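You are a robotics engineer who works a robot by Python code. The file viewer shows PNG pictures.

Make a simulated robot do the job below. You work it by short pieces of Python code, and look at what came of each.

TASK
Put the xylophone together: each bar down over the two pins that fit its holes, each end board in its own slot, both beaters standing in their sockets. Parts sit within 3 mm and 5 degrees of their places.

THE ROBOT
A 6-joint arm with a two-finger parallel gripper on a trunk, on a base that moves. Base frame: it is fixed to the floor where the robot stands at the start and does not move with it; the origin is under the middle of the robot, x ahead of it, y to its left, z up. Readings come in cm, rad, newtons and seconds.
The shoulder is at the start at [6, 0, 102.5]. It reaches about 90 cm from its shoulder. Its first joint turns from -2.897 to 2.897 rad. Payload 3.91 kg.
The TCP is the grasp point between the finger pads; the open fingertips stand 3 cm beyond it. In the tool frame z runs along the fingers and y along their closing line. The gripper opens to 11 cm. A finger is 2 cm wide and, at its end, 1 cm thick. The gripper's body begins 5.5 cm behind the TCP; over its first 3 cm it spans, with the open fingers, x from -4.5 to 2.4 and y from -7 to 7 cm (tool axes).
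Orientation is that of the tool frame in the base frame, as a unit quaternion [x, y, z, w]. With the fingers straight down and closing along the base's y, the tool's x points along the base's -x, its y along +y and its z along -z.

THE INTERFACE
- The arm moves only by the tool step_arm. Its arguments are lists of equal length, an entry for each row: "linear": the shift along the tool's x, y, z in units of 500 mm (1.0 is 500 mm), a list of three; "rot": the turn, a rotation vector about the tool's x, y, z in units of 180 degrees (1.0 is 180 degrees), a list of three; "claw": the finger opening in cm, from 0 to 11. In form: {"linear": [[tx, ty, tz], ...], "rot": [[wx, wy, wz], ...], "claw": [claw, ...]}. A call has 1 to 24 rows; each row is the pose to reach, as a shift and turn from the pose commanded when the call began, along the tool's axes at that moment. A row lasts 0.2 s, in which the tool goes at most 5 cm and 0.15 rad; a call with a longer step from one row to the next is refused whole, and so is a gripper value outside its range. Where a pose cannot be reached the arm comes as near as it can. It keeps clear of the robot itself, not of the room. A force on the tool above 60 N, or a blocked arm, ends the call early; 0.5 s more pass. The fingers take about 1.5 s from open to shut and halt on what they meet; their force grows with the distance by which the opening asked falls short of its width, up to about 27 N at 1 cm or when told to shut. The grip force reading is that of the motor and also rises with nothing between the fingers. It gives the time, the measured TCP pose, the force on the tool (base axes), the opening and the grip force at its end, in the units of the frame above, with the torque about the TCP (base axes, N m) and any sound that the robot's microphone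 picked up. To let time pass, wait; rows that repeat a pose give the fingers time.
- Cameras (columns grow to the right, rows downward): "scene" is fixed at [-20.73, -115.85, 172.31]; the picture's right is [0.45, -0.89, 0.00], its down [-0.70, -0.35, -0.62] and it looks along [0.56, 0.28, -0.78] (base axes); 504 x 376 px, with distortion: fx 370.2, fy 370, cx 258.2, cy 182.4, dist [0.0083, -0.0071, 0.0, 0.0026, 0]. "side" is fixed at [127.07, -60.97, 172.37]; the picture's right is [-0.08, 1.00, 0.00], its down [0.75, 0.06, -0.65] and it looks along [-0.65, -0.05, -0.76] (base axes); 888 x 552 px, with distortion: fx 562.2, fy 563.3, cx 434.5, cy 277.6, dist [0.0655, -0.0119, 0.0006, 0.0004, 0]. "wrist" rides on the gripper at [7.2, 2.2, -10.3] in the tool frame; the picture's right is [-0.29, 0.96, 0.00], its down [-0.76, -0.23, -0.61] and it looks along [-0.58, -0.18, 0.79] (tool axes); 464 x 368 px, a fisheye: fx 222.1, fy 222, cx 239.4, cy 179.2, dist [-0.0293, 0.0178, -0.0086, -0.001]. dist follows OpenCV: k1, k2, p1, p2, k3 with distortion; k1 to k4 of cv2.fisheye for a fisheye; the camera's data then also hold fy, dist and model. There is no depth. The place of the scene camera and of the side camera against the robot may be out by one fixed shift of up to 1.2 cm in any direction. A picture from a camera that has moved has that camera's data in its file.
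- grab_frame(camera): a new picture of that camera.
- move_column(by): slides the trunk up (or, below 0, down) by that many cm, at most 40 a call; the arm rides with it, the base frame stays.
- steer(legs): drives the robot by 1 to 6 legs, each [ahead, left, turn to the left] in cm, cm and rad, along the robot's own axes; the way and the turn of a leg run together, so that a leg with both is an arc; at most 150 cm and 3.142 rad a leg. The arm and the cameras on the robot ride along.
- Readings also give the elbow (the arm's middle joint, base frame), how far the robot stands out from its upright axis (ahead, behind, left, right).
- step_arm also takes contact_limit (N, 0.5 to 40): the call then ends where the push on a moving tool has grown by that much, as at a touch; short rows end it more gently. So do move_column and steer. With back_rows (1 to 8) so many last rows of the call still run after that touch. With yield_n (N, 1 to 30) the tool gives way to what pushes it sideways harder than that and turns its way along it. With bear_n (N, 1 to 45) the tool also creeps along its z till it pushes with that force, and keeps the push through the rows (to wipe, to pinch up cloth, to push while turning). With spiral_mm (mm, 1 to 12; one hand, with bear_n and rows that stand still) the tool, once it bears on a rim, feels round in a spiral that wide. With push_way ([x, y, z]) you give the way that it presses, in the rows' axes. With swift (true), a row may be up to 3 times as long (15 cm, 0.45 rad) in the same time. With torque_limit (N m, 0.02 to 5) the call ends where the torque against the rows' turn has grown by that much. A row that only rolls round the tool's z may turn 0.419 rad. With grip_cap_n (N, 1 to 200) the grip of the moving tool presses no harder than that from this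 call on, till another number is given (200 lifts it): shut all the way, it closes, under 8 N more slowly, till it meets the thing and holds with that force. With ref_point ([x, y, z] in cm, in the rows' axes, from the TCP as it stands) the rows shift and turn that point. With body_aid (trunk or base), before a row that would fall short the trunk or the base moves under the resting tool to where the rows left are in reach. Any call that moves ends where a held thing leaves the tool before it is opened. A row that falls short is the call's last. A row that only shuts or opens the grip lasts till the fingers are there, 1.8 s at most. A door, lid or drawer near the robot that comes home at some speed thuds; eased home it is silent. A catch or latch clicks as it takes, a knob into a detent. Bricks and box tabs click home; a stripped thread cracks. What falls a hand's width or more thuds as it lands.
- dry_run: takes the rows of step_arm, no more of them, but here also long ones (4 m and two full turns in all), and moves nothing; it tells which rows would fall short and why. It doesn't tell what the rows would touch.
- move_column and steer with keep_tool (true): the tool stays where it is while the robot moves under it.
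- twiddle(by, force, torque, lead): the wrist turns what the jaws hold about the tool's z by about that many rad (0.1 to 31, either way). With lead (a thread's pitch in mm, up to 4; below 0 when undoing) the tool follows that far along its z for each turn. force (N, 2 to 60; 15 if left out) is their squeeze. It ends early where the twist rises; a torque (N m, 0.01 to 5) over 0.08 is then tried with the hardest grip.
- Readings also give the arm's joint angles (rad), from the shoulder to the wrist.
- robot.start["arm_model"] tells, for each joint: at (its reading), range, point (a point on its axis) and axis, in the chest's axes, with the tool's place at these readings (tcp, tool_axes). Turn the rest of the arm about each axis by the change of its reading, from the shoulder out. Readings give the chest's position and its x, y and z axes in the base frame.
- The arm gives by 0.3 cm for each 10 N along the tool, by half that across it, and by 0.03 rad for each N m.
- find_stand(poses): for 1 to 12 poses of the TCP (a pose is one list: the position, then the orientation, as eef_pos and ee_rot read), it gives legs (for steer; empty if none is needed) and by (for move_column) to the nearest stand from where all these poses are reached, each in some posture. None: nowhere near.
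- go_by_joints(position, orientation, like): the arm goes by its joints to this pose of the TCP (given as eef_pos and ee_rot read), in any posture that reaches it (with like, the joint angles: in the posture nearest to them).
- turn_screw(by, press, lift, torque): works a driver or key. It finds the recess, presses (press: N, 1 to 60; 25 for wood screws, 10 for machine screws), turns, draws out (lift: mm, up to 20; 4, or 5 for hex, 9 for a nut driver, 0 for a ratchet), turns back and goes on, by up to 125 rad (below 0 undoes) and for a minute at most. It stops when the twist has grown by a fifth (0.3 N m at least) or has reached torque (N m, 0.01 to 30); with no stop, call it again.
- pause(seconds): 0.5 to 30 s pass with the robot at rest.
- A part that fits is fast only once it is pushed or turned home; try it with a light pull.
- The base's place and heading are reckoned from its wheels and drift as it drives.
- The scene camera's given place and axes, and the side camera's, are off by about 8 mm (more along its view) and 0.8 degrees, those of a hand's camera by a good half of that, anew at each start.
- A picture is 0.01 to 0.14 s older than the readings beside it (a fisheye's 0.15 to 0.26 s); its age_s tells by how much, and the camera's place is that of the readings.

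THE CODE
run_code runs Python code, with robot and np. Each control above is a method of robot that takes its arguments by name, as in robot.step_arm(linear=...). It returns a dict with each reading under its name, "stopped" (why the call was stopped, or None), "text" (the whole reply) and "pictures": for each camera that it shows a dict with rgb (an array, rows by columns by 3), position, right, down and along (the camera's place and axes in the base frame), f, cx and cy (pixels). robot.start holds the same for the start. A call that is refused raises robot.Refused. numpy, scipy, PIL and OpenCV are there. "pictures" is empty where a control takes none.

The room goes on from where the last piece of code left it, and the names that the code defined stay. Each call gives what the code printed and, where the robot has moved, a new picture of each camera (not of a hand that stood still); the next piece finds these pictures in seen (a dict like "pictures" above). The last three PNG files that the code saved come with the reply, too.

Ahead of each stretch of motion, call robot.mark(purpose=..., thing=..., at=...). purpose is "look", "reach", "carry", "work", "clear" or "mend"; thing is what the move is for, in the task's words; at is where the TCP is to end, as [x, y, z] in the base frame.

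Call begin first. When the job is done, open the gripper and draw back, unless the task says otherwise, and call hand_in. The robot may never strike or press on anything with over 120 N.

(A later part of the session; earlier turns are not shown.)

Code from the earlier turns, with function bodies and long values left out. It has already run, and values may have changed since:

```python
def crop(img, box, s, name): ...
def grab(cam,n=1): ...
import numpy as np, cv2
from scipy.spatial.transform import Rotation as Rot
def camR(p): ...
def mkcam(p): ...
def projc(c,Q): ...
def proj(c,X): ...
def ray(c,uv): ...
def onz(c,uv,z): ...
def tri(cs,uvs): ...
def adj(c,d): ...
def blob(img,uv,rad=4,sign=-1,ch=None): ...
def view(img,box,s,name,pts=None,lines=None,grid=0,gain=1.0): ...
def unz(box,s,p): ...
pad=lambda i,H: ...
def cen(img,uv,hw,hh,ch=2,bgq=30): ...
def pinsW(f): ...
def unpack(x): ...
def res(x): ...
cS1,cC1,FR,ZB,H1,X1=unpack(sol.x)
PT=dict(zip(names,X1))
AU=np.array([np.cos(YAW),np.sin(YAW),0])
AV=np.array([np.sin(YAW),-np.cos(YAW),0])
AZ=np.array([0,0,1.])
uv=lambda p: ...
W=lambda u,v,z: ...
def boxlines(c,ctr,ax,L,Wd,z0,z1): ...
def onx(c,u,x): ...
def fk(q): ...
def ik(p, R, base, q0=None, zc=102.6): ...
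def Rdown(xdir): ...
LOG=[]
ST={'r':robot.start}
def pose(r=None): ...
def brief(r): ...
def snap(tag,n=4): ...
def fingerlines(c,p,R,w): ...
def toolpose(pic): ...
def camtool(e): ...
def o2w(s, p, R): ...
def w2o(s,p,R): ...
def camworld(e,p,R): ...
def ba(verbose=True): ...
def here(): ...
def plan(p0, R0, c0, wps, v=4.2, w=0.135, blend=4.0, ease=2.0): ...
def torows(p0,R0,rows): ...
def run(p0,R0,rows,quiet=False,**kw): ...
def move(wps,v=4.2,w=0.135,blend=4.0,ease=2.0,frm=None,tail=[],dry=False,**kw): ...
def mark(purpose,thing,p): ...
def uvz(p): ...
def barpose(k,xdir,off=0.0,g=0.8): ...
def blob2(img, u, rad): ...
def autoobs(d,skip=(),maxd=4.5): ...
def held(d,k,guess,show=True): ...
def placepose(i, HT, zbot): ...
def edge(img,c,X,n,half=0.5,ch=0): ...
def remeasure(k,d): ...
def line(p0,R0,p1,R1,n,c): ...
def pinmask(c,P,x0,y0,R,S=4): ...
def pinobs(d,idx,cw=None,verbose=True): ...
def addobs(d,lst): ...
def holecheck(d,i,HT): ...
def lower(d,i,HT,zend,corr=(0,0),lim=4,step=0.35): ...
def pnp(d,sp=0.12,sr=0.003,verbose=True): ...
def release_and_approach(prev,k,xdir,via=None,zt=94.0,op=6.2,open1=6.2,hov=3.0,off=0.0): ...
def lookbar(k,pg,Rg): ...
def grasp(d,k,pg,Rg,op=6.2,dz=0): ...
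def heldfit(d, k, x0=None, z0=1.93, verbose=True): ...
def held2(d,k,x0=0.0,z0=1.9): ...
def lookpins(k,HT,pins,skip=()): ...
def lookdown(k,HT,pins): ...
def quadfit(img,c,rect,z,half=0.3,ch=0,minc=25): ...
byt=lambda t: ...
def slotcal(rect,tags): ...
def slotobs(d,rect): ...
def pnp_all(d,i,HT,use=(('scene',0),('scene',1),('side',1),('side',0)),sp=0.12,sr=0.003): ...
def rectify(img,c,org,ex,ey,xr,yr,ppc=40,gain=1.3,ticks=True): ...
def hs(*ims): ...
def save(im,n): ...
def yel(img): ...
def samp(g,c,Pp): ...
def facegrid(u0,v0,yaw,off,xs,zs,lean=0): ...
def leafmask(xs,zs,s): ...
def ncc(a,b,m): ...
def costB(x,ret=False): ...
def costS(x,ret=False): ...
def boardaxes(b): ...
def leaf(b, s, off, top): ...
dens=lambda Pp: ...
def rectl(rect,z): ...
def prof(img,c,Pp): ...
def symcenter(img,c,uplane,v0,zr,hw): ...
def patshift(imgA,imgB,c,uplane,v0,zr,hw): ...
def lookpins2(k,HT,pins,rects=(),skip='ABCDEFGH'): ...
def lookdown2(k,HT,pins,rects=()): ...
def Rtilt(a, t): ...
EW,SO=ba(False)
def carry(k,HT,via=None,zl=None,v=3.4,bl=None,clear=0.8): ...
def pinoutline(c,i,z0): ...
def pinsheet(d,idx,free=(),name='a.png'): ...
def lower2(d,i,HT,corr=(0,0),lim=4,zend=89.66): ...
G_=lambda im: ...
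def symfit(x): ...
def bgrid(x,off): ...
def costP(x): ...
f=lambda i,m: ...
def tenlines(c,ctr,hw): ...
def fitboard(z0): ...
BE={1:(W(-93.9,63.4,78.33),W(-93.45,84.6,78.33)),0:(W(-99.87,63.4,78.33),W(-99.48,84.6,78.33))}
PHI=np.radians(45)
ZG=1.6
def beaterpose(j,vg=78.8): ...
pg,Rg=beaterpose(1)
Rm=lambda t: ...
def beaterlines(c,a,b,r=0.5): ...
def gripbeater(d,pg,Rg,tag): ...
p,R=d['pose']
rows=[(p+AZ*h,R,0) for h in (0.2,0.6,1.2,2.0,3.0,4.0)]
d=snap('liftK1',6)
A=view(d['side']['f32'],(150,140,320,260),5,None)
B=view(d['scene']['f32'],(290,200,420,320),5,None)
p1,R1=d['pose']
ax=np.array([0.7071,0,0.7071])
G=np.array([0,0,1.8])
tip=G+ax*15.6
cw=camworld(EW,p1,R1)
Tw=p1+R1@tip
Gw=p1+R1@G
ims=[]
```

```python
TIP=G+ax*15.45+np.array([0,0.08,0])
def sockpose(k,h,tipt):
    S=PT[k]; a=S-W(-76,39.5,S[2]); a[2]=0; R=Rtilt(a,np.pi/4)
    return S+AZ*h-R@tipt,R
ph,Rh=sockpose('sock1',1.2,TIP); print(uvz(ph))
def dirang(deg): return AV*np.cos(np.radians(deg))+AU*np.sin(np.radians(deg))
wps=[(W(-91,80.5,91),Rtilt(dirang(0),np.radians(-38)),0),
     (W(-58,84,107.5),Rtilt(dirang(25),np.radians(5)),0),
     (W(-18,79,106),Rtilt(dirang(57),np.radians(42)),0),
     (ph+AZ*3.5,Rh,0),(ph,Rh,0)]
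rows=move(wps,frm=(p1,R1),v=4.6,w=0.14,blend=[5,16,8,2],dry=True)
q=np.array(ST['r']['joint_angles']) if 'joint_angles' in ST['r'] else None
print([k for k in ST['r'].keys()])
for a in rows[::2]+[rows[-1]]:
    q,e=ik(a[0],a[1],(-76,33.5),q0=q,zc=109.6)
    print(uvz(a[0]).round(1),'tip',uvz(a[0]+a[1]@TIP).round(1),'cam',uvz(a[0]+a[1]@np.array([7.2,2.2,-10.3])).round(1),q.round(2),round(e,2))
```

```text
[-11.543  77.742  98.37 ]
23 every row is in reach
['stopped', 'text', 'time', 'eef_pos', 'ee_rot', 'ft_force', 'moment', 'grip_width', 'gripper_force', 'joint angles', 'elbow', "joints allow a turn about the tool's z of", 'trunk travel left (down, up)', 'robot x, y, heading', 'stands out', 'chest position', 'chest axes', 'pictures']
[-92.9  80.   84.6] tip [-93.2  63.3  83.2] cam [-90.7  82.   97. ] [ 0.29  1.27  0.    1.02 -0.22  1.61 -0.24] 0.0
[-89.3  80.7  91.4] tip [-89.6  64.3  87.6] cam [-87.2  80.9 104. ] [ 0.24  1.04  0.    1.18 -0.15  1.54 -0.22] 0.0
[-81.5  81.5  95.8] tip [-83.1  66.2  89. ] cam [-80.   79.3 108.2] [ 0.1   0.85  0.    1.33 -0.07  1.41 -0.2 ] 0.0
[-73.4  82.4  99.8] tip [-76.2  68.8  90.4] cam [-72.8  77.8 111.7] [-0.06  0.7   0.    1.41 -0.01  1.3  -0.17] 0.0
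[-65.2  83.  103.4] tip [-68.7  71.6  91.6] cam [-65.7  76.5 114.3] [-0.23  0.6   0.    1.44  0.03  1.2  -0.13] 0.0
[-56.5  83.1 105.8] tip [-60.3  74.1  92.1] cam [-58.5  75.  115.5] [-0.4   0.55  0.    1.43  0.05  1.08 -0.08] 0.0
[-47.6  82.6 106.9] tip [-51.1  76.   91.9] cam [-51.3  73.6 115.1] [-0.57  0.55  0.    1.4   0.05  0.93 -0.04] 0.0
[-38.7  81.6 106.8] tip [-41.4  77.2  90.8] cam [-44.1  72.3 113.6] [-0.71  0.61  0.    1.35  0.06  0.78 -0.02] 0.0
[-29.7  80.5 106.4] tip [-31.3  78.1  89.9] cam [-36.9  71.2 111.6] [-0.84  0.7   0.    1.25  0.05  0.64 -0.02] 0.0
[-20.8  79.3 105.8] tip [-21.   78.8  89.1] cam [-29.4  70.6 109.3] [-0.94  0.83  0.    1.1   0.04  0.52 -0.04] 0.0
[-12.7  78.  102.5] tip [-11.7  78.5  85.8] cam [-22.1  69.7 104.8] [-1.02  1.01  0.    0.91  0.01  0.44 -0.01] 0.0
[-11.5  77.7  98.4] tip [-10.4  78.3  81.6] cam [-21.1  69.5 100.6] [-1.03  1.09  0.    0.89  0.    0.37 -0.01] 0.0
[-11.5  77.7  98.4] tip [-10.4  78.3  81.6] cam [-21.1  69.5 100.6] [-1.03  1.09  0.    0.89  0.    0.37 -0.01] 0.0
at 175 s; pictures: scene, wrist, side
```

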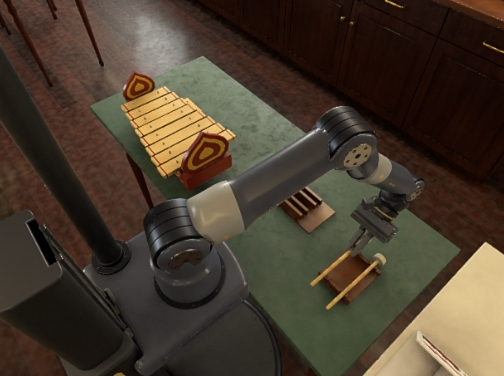

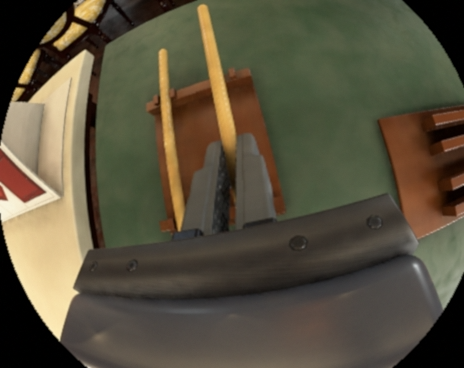

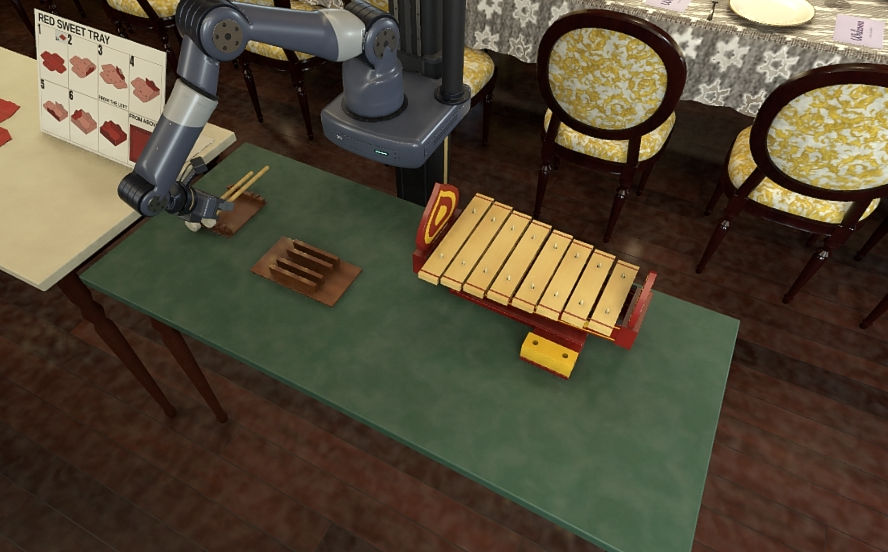

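```python
wps=[(W(-91,81,91),Rtilt(dirang(0),np.radians(-38)),0),
     (W(-58,87.5,106.5),Rtilt(dirang(25),np.radians(7)),0),
     (W(-18,80.3,105.5),Rtilt(dirang(57),np.radians(43)),0),
     (ph+AZ*3.5,Rh,0),(ph,Rh,0)]
rows=plan(p1,R1,0,wps,4.4,0.135,[5,16,8,2],2.5)
print(len(rows),[tuple(uvz(a[0]+a[1]@TIP).round(1)) for a in rows if -53<uvz(a[0]+a[1]@TIP)[0]<-10.5])
r=run(p1,R1,rows)
d=snap('hovK1',8); p2,R2=pnp(d); print(uvz(p2),uvz(p2-ph),np.degrees(Rot.from_matrix(Rh@R2.T).as_rotvec()))
save(view(d['side']['f32'],(500,230,640,390),6,None,pts=[proj(cS1,PT['sock1'])[0],proj(cS1,p2+R2@TIP)[0]]),'a.png')
cw=camworld(EW,p2,R2)
save(view(d['wrist']['f32'],(100,0,340,140),5,None,pts=[proj(cw,PT['sock1'])[0],proj(cw,PT['sock0'])[0]]),'b.png')
```

```text
24 [(np.float64(-48.6), np.float64(79.5), np.float64(90.6)), (np.float64(-43.8), np.float64(79.8), np.float64(90.2)), (np.float64(-39.0), np.float64(80.0), np.float64(89.8)), (np.float64(-34.2), np.float64(80.2), np.float64(89.4)), (np.float64(-29.2), np.float64(80.4), np.float64(89.1)), (np.float64(-24.2), np.float64(80.5), np.float64(88.9)), (np.float64(-19.3), np.float64(80.3), np.float64(88.4)), (np.float64(-14.7), np.float64(79.7), np.float64(87.3)), (np.float64(-10.9), np.float64(78.5), np.float64(85.0))]
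24 rows
{'stopped': None, 'time': 180.5, 'eef_pos': [65.87, -42.19, 98.37], 'ee_rot': [-0.274, 0.883, 0.11, 0.365], 'ft_force': [-0.8, 0.7, -0.1], 'moment': [0.0, -0.02, -0.01], 'grip_width': 0.81, 'gripper_force': 26.9}
['joint angles: [-1.031, 1.094, 0.0, 0.874, -0.037, 0.389, 0.038]', "joints allow a turn about the tool's z of: [2.967, -2.967]"]
[-11.507  77.706  98.297] [ 0.036 -0.037 -0.073] [0.392 0.102 0.244]
at 181 s; pictures: scene, wrist, side, a.png, b.png
```

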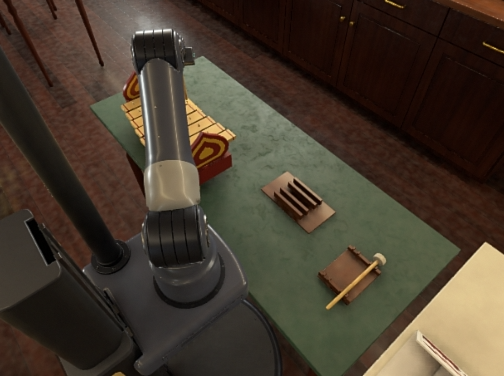

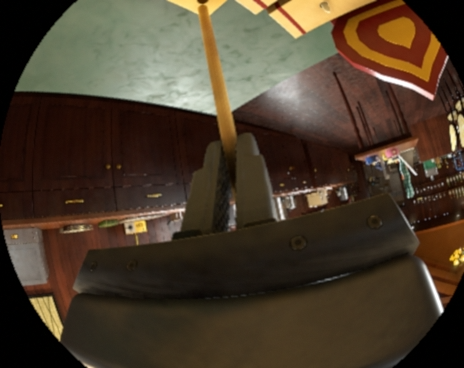

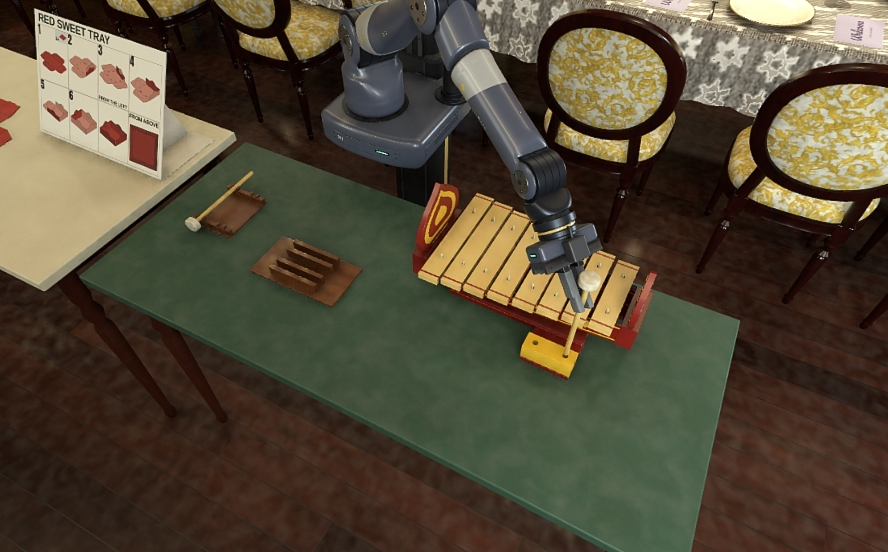

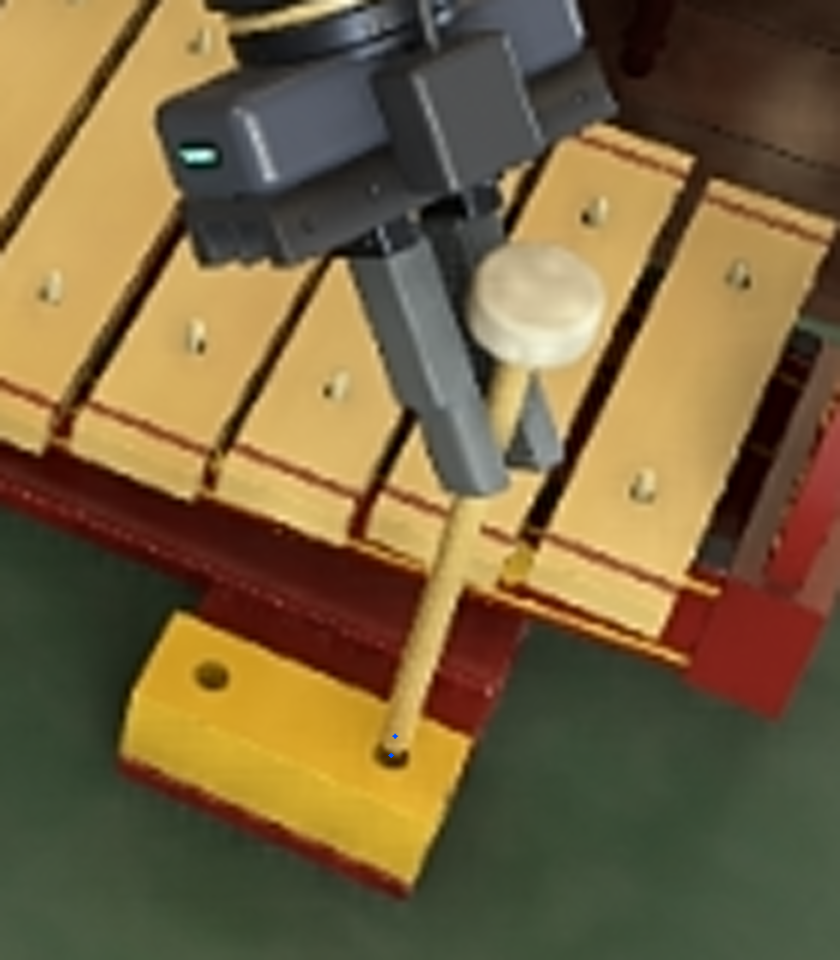

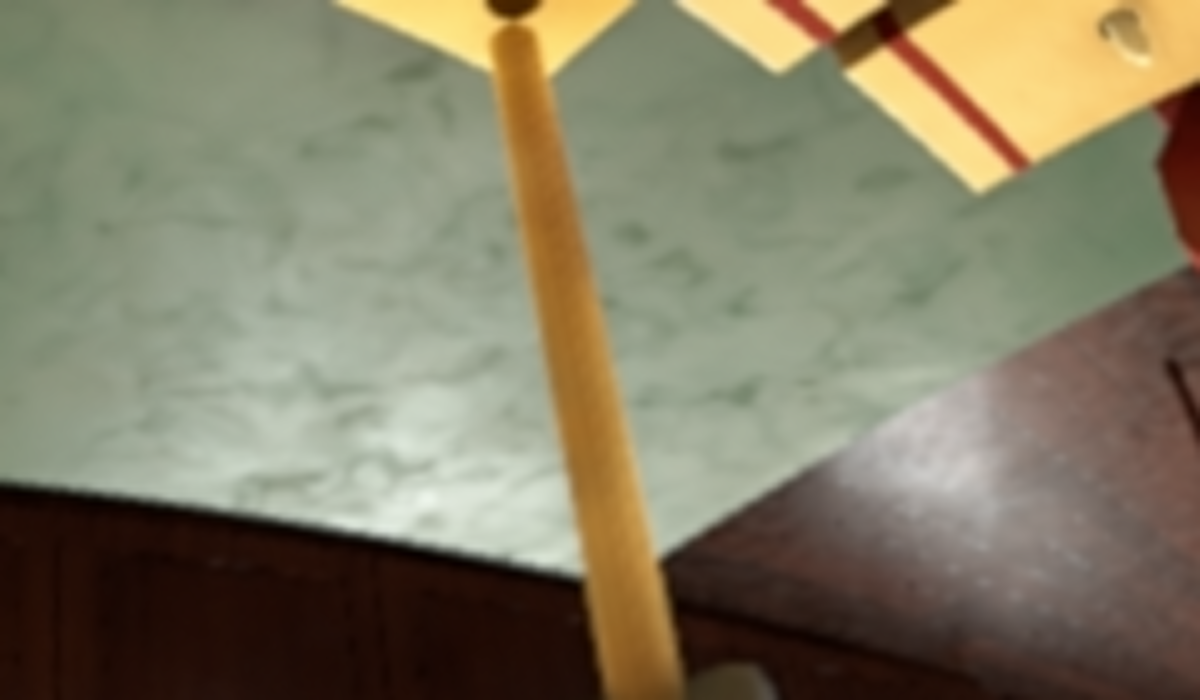

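```python
def shaftplane(img,c,A,B,ts,half=0.85,chs=None,verbose=True):
    # offsets of the shaft's middle from the line A-B, across the view, by its two edges
    ax_=(B-A)/np.linalg.norm(B-A); out=[]
    for t in ts:
        X=A+ax_*t; n=np.cross(ax_,X-c['t']); n/=np.linalg.norm(n)
        s=np.arange(-half,half+1e-6,0.02); P_=np.mean([prof(img,c,X+ax_*dt+s[:,None]*n) for dt in (-0.2,-0.1,0,0.1,0.2)],0)
        g=np.linalg.norm(np.gradient(P_,axis=0),axis=1) if chs is None else np.abs(np.gradient(P_@chs))
        m=len(s)//2; e=[]
        for sl in (slice(0,m-10),slice(m+10,None)):
            gg=g[sl]; j=gg.argmax(); w_=np.clip(gg-0.6*gg[j],0,None)*(np.abs(np.arange(len(gg))-j)<10); e.append((s[sl]*w_).sum()/w_.sum())
        out.append((t,(e[0]+e[1])/2,e[1]-e[0]))
    out=np.array(out)
    if verbose: print(uvz(n)); print(out.round(2).T)
    return out,n
S=PT['sock1']
o1,n1=shaftplane(d['side']['f32'],cS1,S,S+AZ*20,np.arange(2,15,0.75))
o2,n2=shaftplane(d['wrist']['f32'],cw,S,S+AZ*20,np.arange(2,15,0.75),half=1.1)
A=rectify(d['side']['f32'],cS1,S,n1,AZ,(-3,3),(-3,24),30,1.0); B=rectify(d['wrist']['f32'],cw,S,n2,AZ,(-3,3),(-3,24),30,1.0)
for I in (A,B): cv2.line(I,(90,0),(90,I.shape[0]),(0,255,255),1)
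save(hs(A,B),'a.png')
A=rectify(d['side']['f32'],cS1,S,AU,AV,(-2,2),(-2,2),120,1.0); B=rectify(d['wrist']['f32'],cw,S,AU,AV,(-3,3),(-3,3),80,1.0)
cv2.circle(A,(240,240),69,(0,255,255),1); cv2.circle(B,(240,240),46,(0,255,255),1)
save(hs(A,B),'b.png')
```

```text
[-0.995  0.101  0.   ]
[[ 2.    2.75  3.5   4.25  5.    5.75  6.5   7.25  8.    8.75  9.5  10.25 11.   11.75 12.5  13.25 14.   14.75]
 [-0.11  0.06  0.03  0.07  0.05  0.06  0.04  0.04  0.03  0.04 -0.08  0.09  0.12  0.1  -0.02  0.07 -0.19 -0.17]
 [ 0.72  0.99  0.92  0.99  0.96  1.02  0.98  0.95  0.91  0.94  0.77  0.87  0.88  0.92  0.72  0.95  0.82  1.18]]
[ 0.662 -0.749  0.   ]
[[ 2.    2.75  3.5   4.25  5.    5.75  6.5   7.25  8.    8.75  9.5  10.25 11.   11.75 12.5  13.25 14.   14.75]
 [-0.07 -0.05 -0.05 -0.04 -0.03 -0.03 -0.03 -0.04 -0.03 -0.04 -0.04 -0.04 -0.04 -0.05 -0.04  0.01 -0.02 -0.03]
 [ 0.84  0.78  0.79  0.82  0.84  0.84  0.85  0.85  0.87  0.87  0.89  0.88  0.85  0.85  0.87  0.94  1.01  1.  ]]
at 181 s; pictures: a.png, b.png
```

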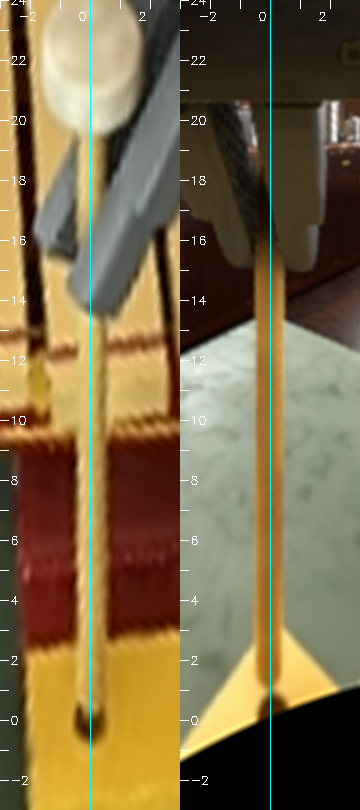

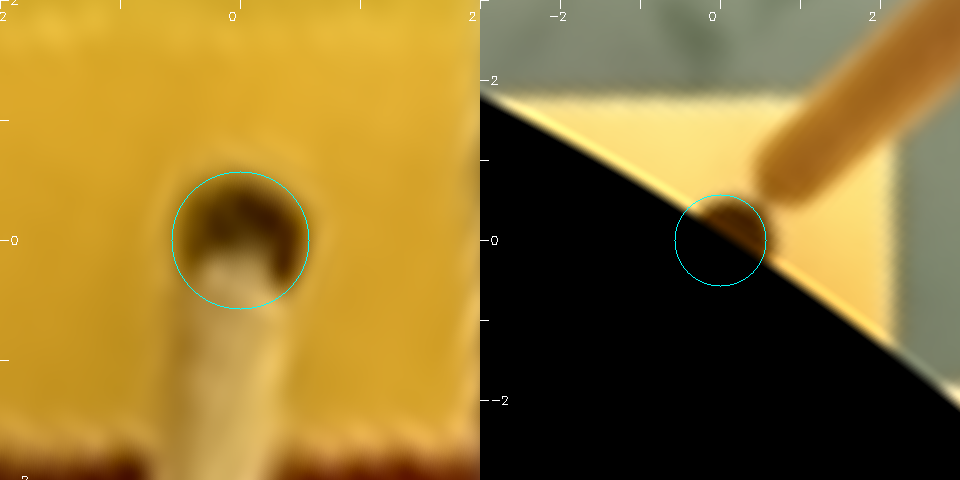

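```python
pc=p2+AU*0.05-AV*0.12
mark('carry','beater',pc-AZ*4.6)
rows=line(p2,R2,pc-AZ*0.5,R2,2,0)+line(pc-AZ*0.5,R2,pc-AZ*5.2,R2,22,0)
r=run(p2,R2,rows,contact_limit=3)
d=snap('inK1',8); p3,R3=pnp(d); print(uvz(p3),uvz(p3-pc),np.degrees(Rot.from_matrix(R3@R2.T).as_rotvec()),'tip',uvz(p3+R3@TIP-S))
cw=camworld(EW,p3,R3)
save(view(d['side']['f32'],(500,230,640,390),5,None),'a.png')
save(view(d['wrist']['f32'],(100,0,340,160),4,None,pts=[proj(cw,PT['sock1'])[0],proj(cw,PT['sock0'])[0]]),'b.png')
```

```text
24 rows
{'stopped': "stopped in row 23: the force on the tool changed by as much as was asked; the commanded pose now lies on the row's line, as far along as the tool got", 'time': 185.5, 'eef_pos': [65.63, -41.92, 93.72], 'ee_rot': [-0.274, 0.883, 0.111, 0.364], 'ft_force': [-1.4, 0.2, 0.9], 'moment': [0.17, 0.1, 0.01], 'grip_width': 0.81, 'gripper_force': 26.9}
['joint angles: [-1.033, 1.168, 0.0, 0.88, -0.044, 0.312, 0.049]', "joints allow a turn about the tool's z of: [2.967, -2.967]", "stopped in row 23: the force on the tool changed by as much as was asked; the commanded pose now lies on the row's line, as far along as the tool got"]
[-11.518  77.627  93.622] [-0.061  0.041 -4.675] [-0.01   0.068  0.009] tip [-0.08  -0.053 -3.552]
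at 186 s; pictures: scene, wrist, side, a.png, b.png
```

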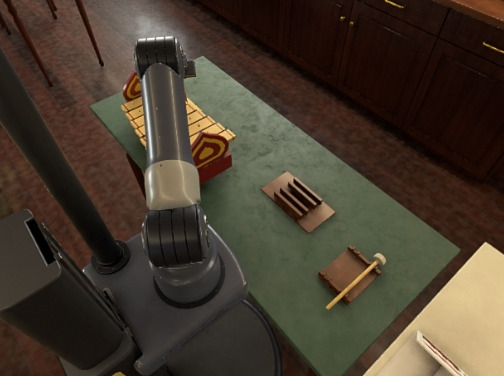

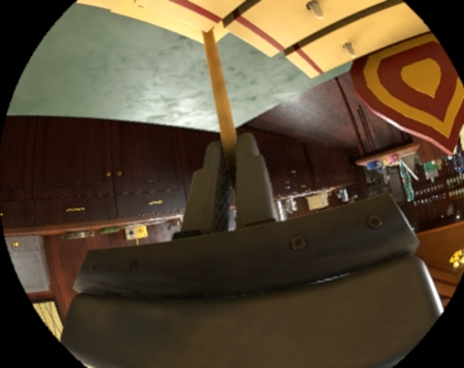

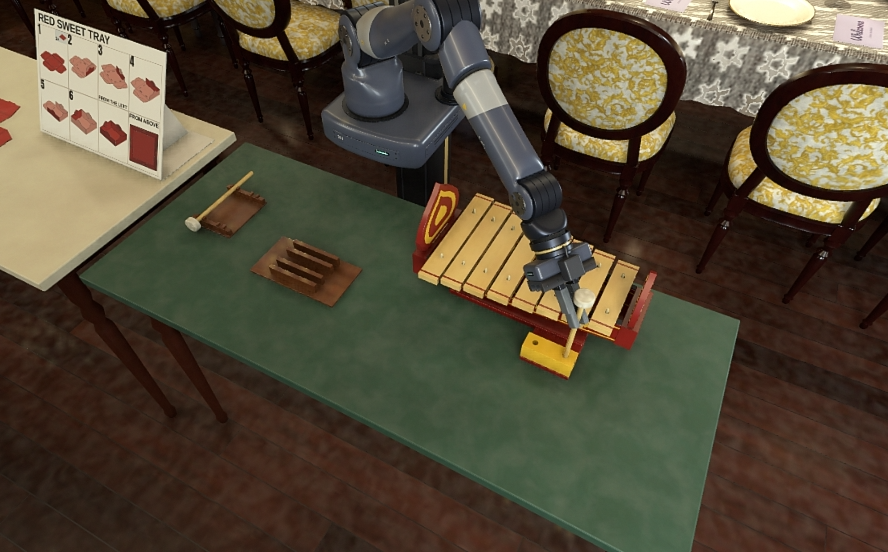

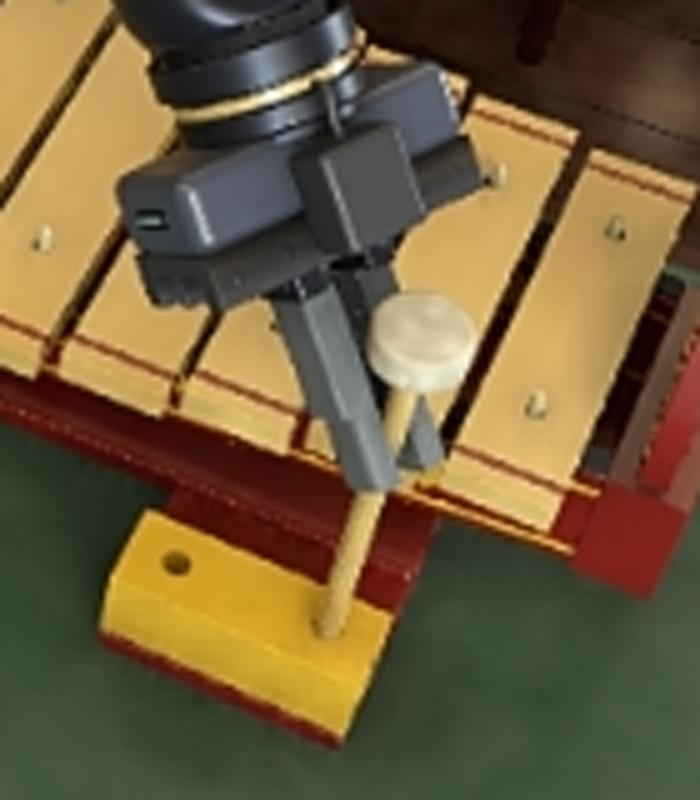

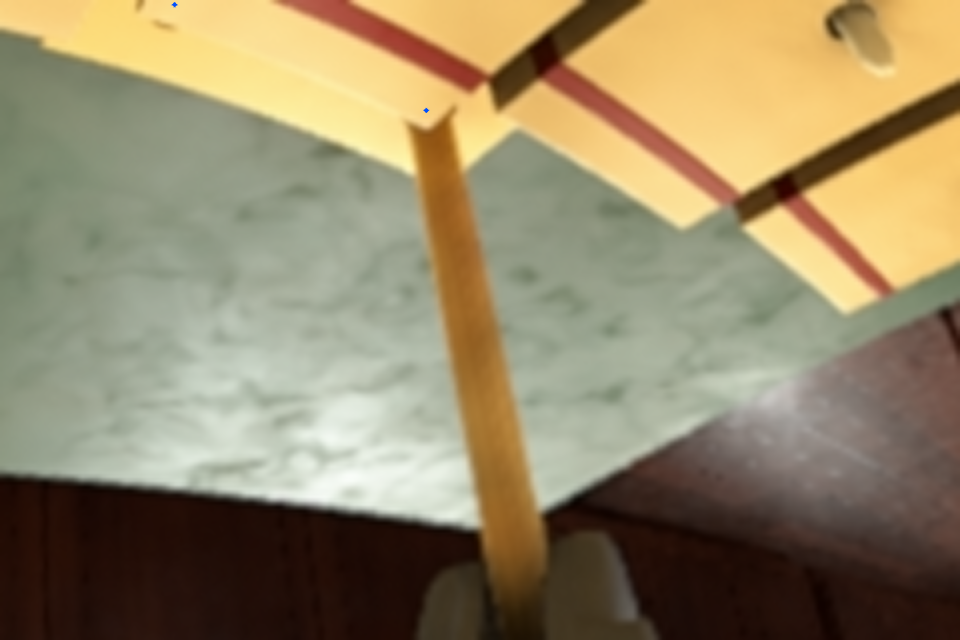

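```python
a0,b0=BE[0]; print(uvz(a0),uvz(b0))
ts=np.arange(1,19,1.5)
oS,nS=shaftplane(d['side']['f32'],cS1,a0,b0,ts,half=1.1)
oC,nC=shaftplane(d['scene']['f32'],cC1,a0,b0,ts,half=1.1)
ax0=(b0-a0)/np.linalg.norm(b0-a0)
A=rectify(d['side']['f32'],cS1,a0,nS,ax0,(-3,3),(-2,25),28,1.2); B=rectify(d['scene']['f32'],cC1,a0,nC,ax0,(-3,3),(-2,25),28,1.2)
for I in (A,B): cv2.line(I,(84,0),(84,I.shape[0]),(0,255,255),1)
save(hs(A,B),'a.png')
print([ (x['tag']) for x in LOG[-8:]])
hv=[x for x in LOG if 'K1' in x['tag']][0]; print(hv['tag'],uvz(hv['pose'][0]),uvz(pg))
```

```text
[-99.87  63.4   78.33] [-99.48  84.6   78.33]
[ 0.702 -0.013 -0.712]
[[ 1.    2.5   4.    5.5   7.    8.5  10.   11.5  13.   14.5  16.   17.5 ]
 [ 0.15  0.14  0.15  0.14  0.17  0.17  0.14  0.18  0.14  0.14  0.17  0.12]
 [ 0.9   0.86  0.89  0.86  0.89  0.92  0.85  0.9   0.85  0.85  0.88  0.78]]
[ 0.988 -0.018  0.155]
[[ 1.    2.5   4.    5.5   7.    8.5  10.   11.5  13.   14.5  16.   17.5 ]
 [ 0.16  0.16  0.17  0.16  0.17  0.18  0.18  0.18  0.2   0.2   0.2   0.21]
 [ 0.95  0.96  1.02  0.98  0.93  0.94  0.94  0.95  0.97  0.97  0.98  1.  ]]
['overBB', 'downBB', 'relBB', 'hoverK1', 'gripK1', 'liftK1', 'hovK1', 'inK1']
hoverK1 [-93.798  79.808  83.331] [-93.549  79.931  79.461]
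at 186 s; pictures: a.png
```

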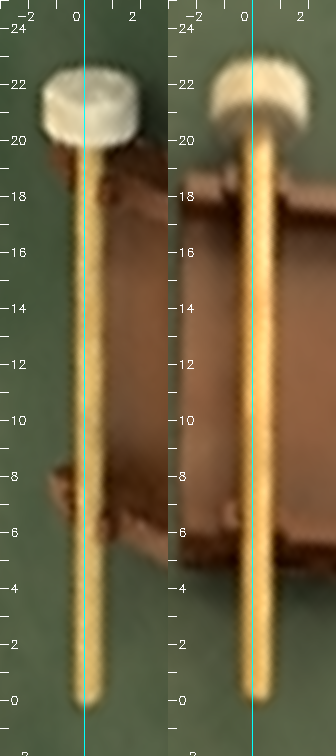

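```python
BE[0]=(a0+AU*0.16-AZ*0.03,b0+AU*0.21-AZ*0.03)
pg,Rg=beaterpose(0); print(uvz(pg))
pb=p3-R3[:,2]*9
mark('clear','beater',pb)
r=run(p3,R3,[(p3,R3,3.0)])
wps=[(pb,R3,3.0),(W(-56,82,105),Rtilt(dirang(28),np.radians(3)),3.0),(pg+AZ*11+AU*3,Rtilt(dirang(2),np.radians(-41)),3.0),(pg+AZ*4,Rg,3.0)]
rows=plan(p3,R3,3.0,wps,4.5,0.14,[3,16,5],2.5)
print(len(rows)); print([tuple(float(x) for x in uvz(a[0]).round(1)) for a in rows])
print(robot.dry_run(**torows(p3,R3,rows[::2]+[rows[-1]]))['text'])
dd=snap('relK1',4)
save(view(dd['side']['f32'],(500,230,640,390),5,None),'a.png')
```

```text
[-99.367  79.931  79.431]
1 rows
{'stopped': None, 'time': 186.3, 'eef_pos': [65.73, -42.07, 93.73], 'ee_rot': [-0.274, 0.884, 0.11, 0.364], 'ft_force': [-0.6, 0.6, -0.8], 'moment': [-0.04, -0.01, 0.01], 'grip_width': 3.02, 'gripper_force': 0.0}
['mean force: [0.03, 0.44, -0.01]', 'joint angles: [-1.031, 1.168, 0.0, 0.88, -0.037, 0.312, 0.042]', "joints allow a turn about the tool's z of: [2.967, -2.967]"]
25
[(-12.0, 77.3, 94.2), (-13.6, 76.4, 96.1), (-16.4, 74.9, 99.1), (-20.4, 75.0, 100.5), (-24.6, 75.8, 101.0), (-28.9, 76.7, 101.5), (-33.1, 77.5, 102.1), (-37.3, 78.3, 102.6), (-41.5, 79.2, 103.1), (-45.8, 79.9, 103.5), (-50.1, 80.5, 103.5), (-54.4, 80.9, 103.3), (-58.7, 81.2, 102.8), (-63.0, 81.4, 101.9), (-67.2, 81.4, 100.8), (-71.3, 81.2, 99.5), (-75.4, 81.0, 98.0), (-79.4, 80.8, 96.5), (-83.5, 80.6, 95.1), (-87.6, 80.4, 93.6), (-91.7, 80.2, 92.1), (-95.5, 80.0, 90.1), (-98.0, 79.9, 86.6), (-99.0, 79.9, 84.2), (-99.4, 79.9, 83.4)]
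every row is in reach
at 186 s; pictures: scene, wrist, side, a.png
```

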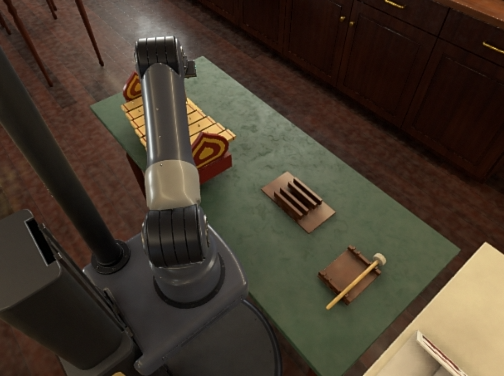

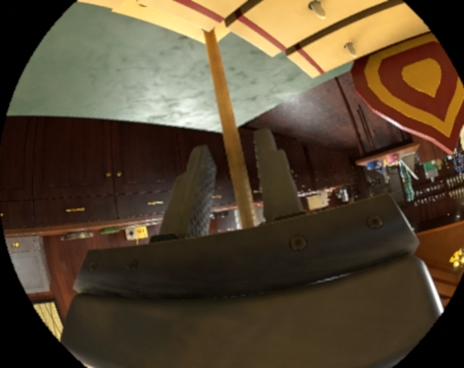

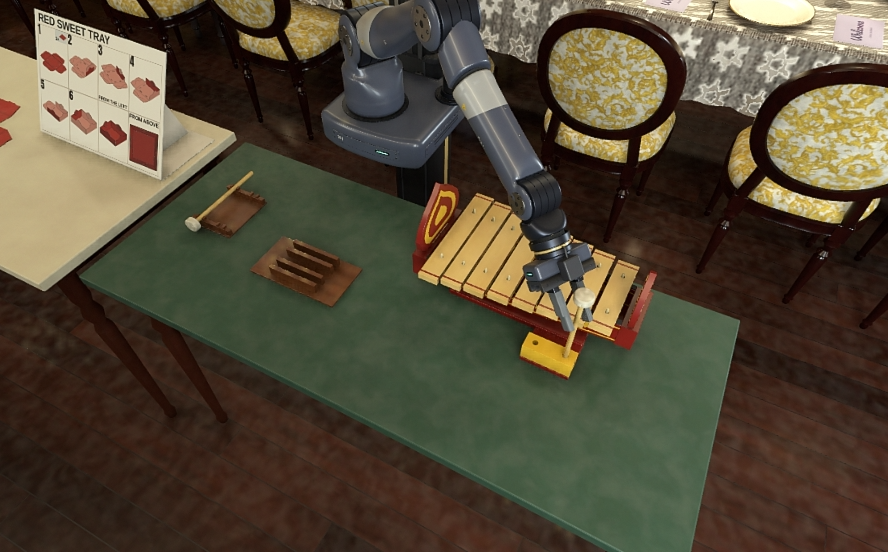

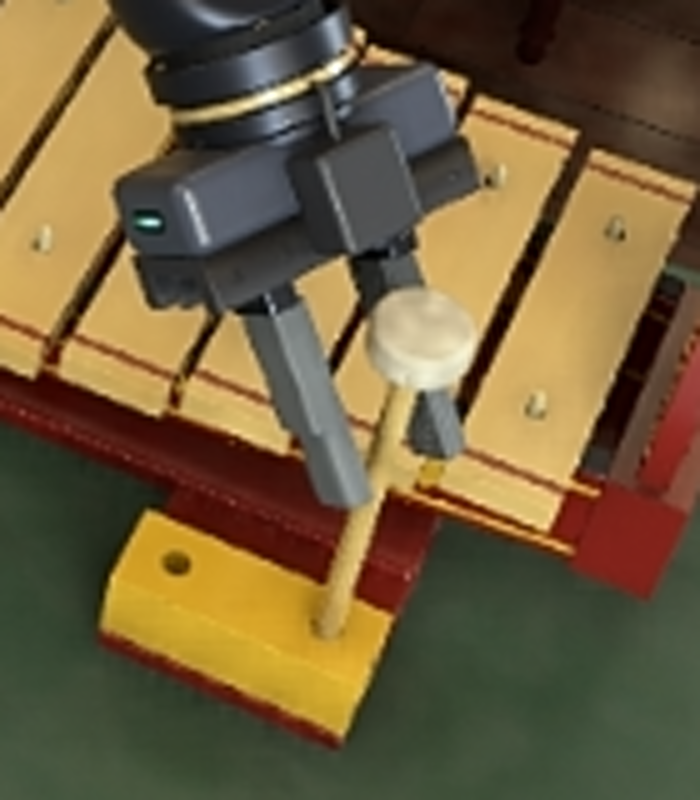

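```python
wps=[(pb,R3,3.0),(W(-55,82,106.5),Rtilt(dirang(28),np.radians(3)),3.0),(pg+AZ*11+AU*3,Rtilt(dirang(2),np.radians(-41)),3.0),(pg+AZ*4,Rg,3.0)]
rows=plan(p3,R3,3.0,wps,4.7,0.14,[3,16,5],2.2)
print(len(rows))
mark('reach','beater',pg)
r=run(p3,R3,rows)
d=snap('hoverK0',8); p,R=pnp(d); print(uvz(p-pg),np.degrees(Rot.from_matrix(Rg@R.T).as_rotvec()))
cw=camworld(EW,p,R)
oW,nW=shaftplane(d['wrist']['f32'],cw,BE[0][0],BE[0][1],np.arange(1,12,1.5),half=1.1)
save(view(d['wrist']['f32'],(120,0,340,260),4,None,lines=beaterlines(cw,*BE[0],0.47)+fingerlines(cw,p,R,3.0)),'a.png')
A=view(d['side']['f32'],(130,140,290,260),5,None,lines=fingerlines(cS1,p,R,3.0)); B=view(d['scene']['f32'],(310,200,440,320),5,None,lines=fingerlines(cC1,p,R,3.0))
save(hs(A,B),'b.png')
```

```text
24
24 rows
{'stopped': None, 'time': 192.4, 'eef_pos': [31.37, -123.01, 83.41], 'ee_rot': [0.189, 0.905, 0.078, -0.373], 'ft_force': [-0.1, -0.2, -0.2], 'moment': [-0.01, -0.02, 0.0], 'grip_width': 3.02, 'gripper_force': 0.0}
['joint angles: [0.4, 1.333, 0.0, 0.895, -0.284, 1.651, -0.321]', "joints allow a turn about the tool's z of: [3.316, -2.618]"]
[-0.022  0.469  3.989] [-0.012  0.073 -0.047]
[ 0.99  -0.021 -0.141]
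[[ 1.    2.5   4.    5.5   7.    8.5  10.   11.5 ]
 [ 0.06  0.08  0.07  0.07  0.06  0.07  0.08  0.08]
 [ 0.92  0.91  0.93  0.93  0.95  0.99  0.95  0.97]]
at 192 s; pictures: scene, wrist, side, a.png, b.png
```

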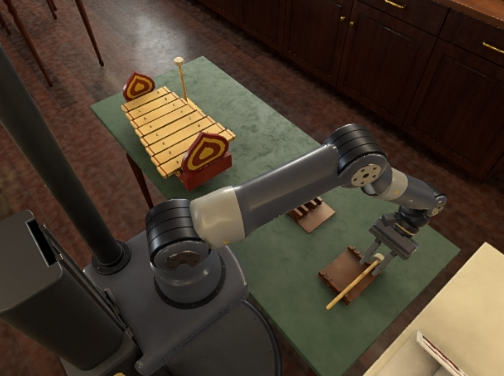

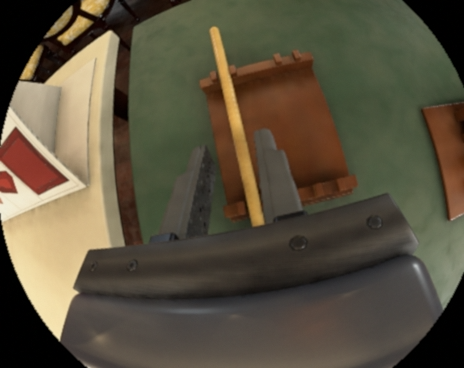

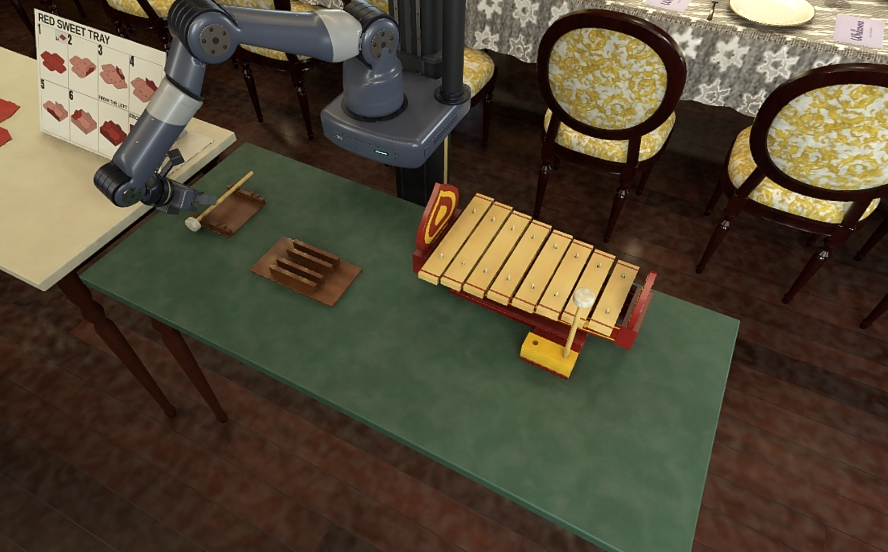

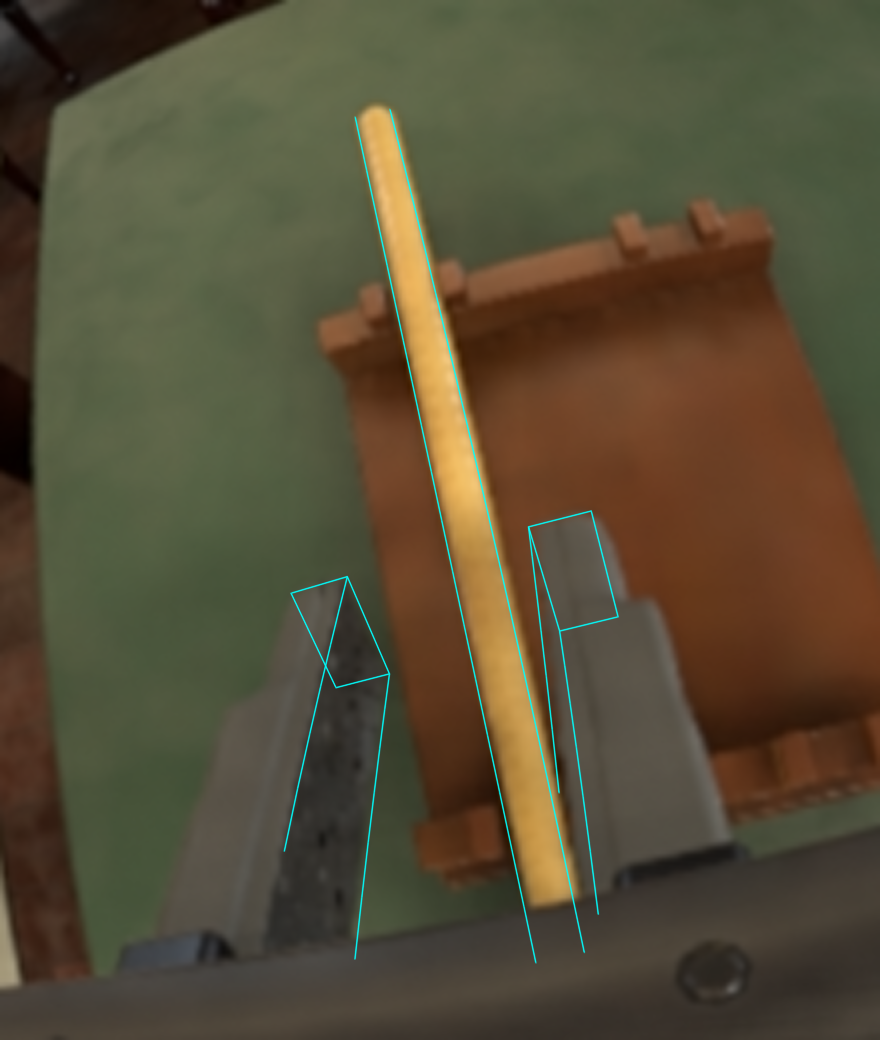

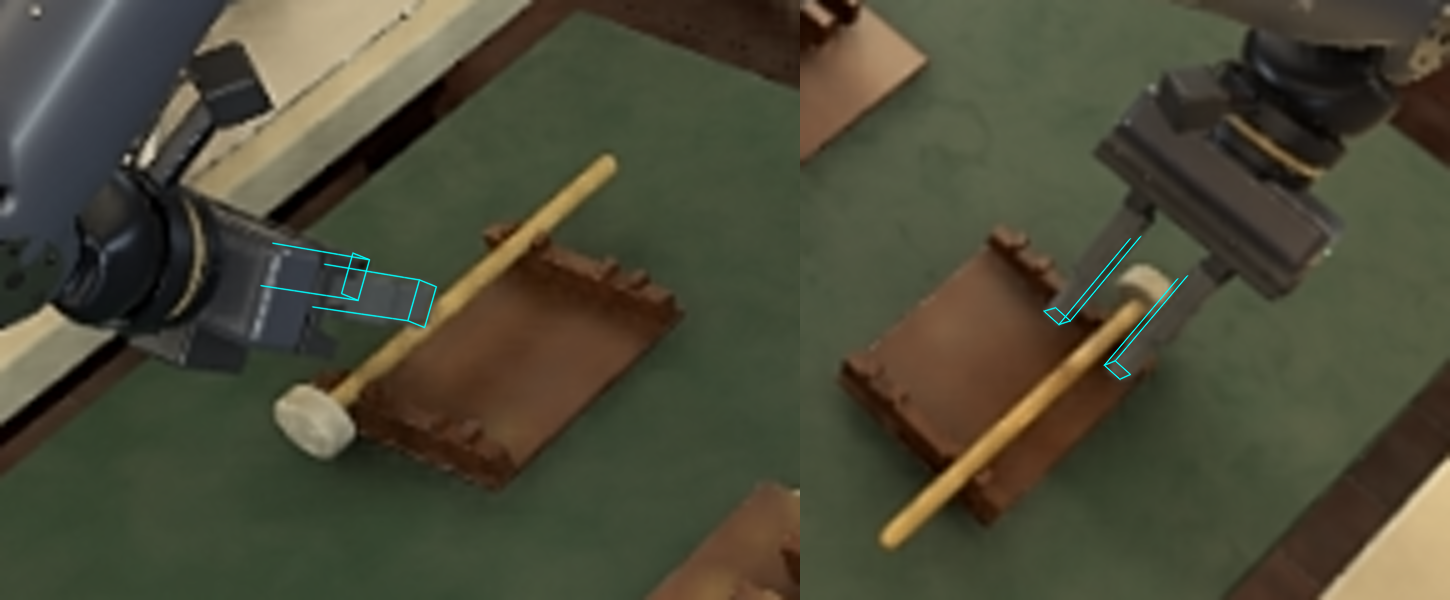

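```python
d=gripbeater(d,pg+AU*0.02,Rg,'gripK0')
p,R=d['pose']; cw=camworld(EW,p,R)
save(view(d['wrist']['f32'],(120,0,340,260),4,None,lines=beaterlines(cw,*BE[0],0.47)),'a.png')
A=view(d['side']['f32'],(130,140,290,260),5,None,lines=beaterlines(cS1,*BE[0],0.6)); B=view(d['scene']['f32'],(310,200,440,320),5,None,lines=beaterlines(cC1,*BE[0],0.6))
save(hs(A,B),'b.png')
```

```text
7 rows
{'stopped': None, 'time': 194.7, 'eef_pos': [30.97, -122.54, 79.34], 'ee_rot': [0.189, 0.905, 0.078, -0.373], 'ft_force': [-0.5, -0.8, 0.0], 'moment': [0.0, -0.04, 0.0], 'grip_width': 3.02, 'gripper_force': 0.1}
['joint angles: [0.4, 1.41, 0.0, 0.876, -0.284, 1.593, -0.304]', "joints allow a turn about the tool's z of: [3.316, -2.618]"]
1 rows
{'stopped': None, 'time': 195.4, 'eef_pos': [31.02, -122.66, 79.48], 'ee_rot': [0.188, 0.905, 0.078, -0.374], 'ft_force': [0.9, 0.3, 2.3], 'moment': [0.0, 0.04, -0.05], 'grip_width': 0.84, 'gripper_force': 27.1}
['mean force: [0.14, -0.35, 0.55]', 'joint angles: [0.398, 1.414, 0.0, 0.871, -0.284, 1.599, -0.305]', "joints allow a turn about the tool's z of: [3.316, -2.618]"]
[ 0.122  0.036 -0.206] [-0.117  0.109 -0.101]
at 195 s; pictures: scene, wrist, side, a.png, b.png
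```

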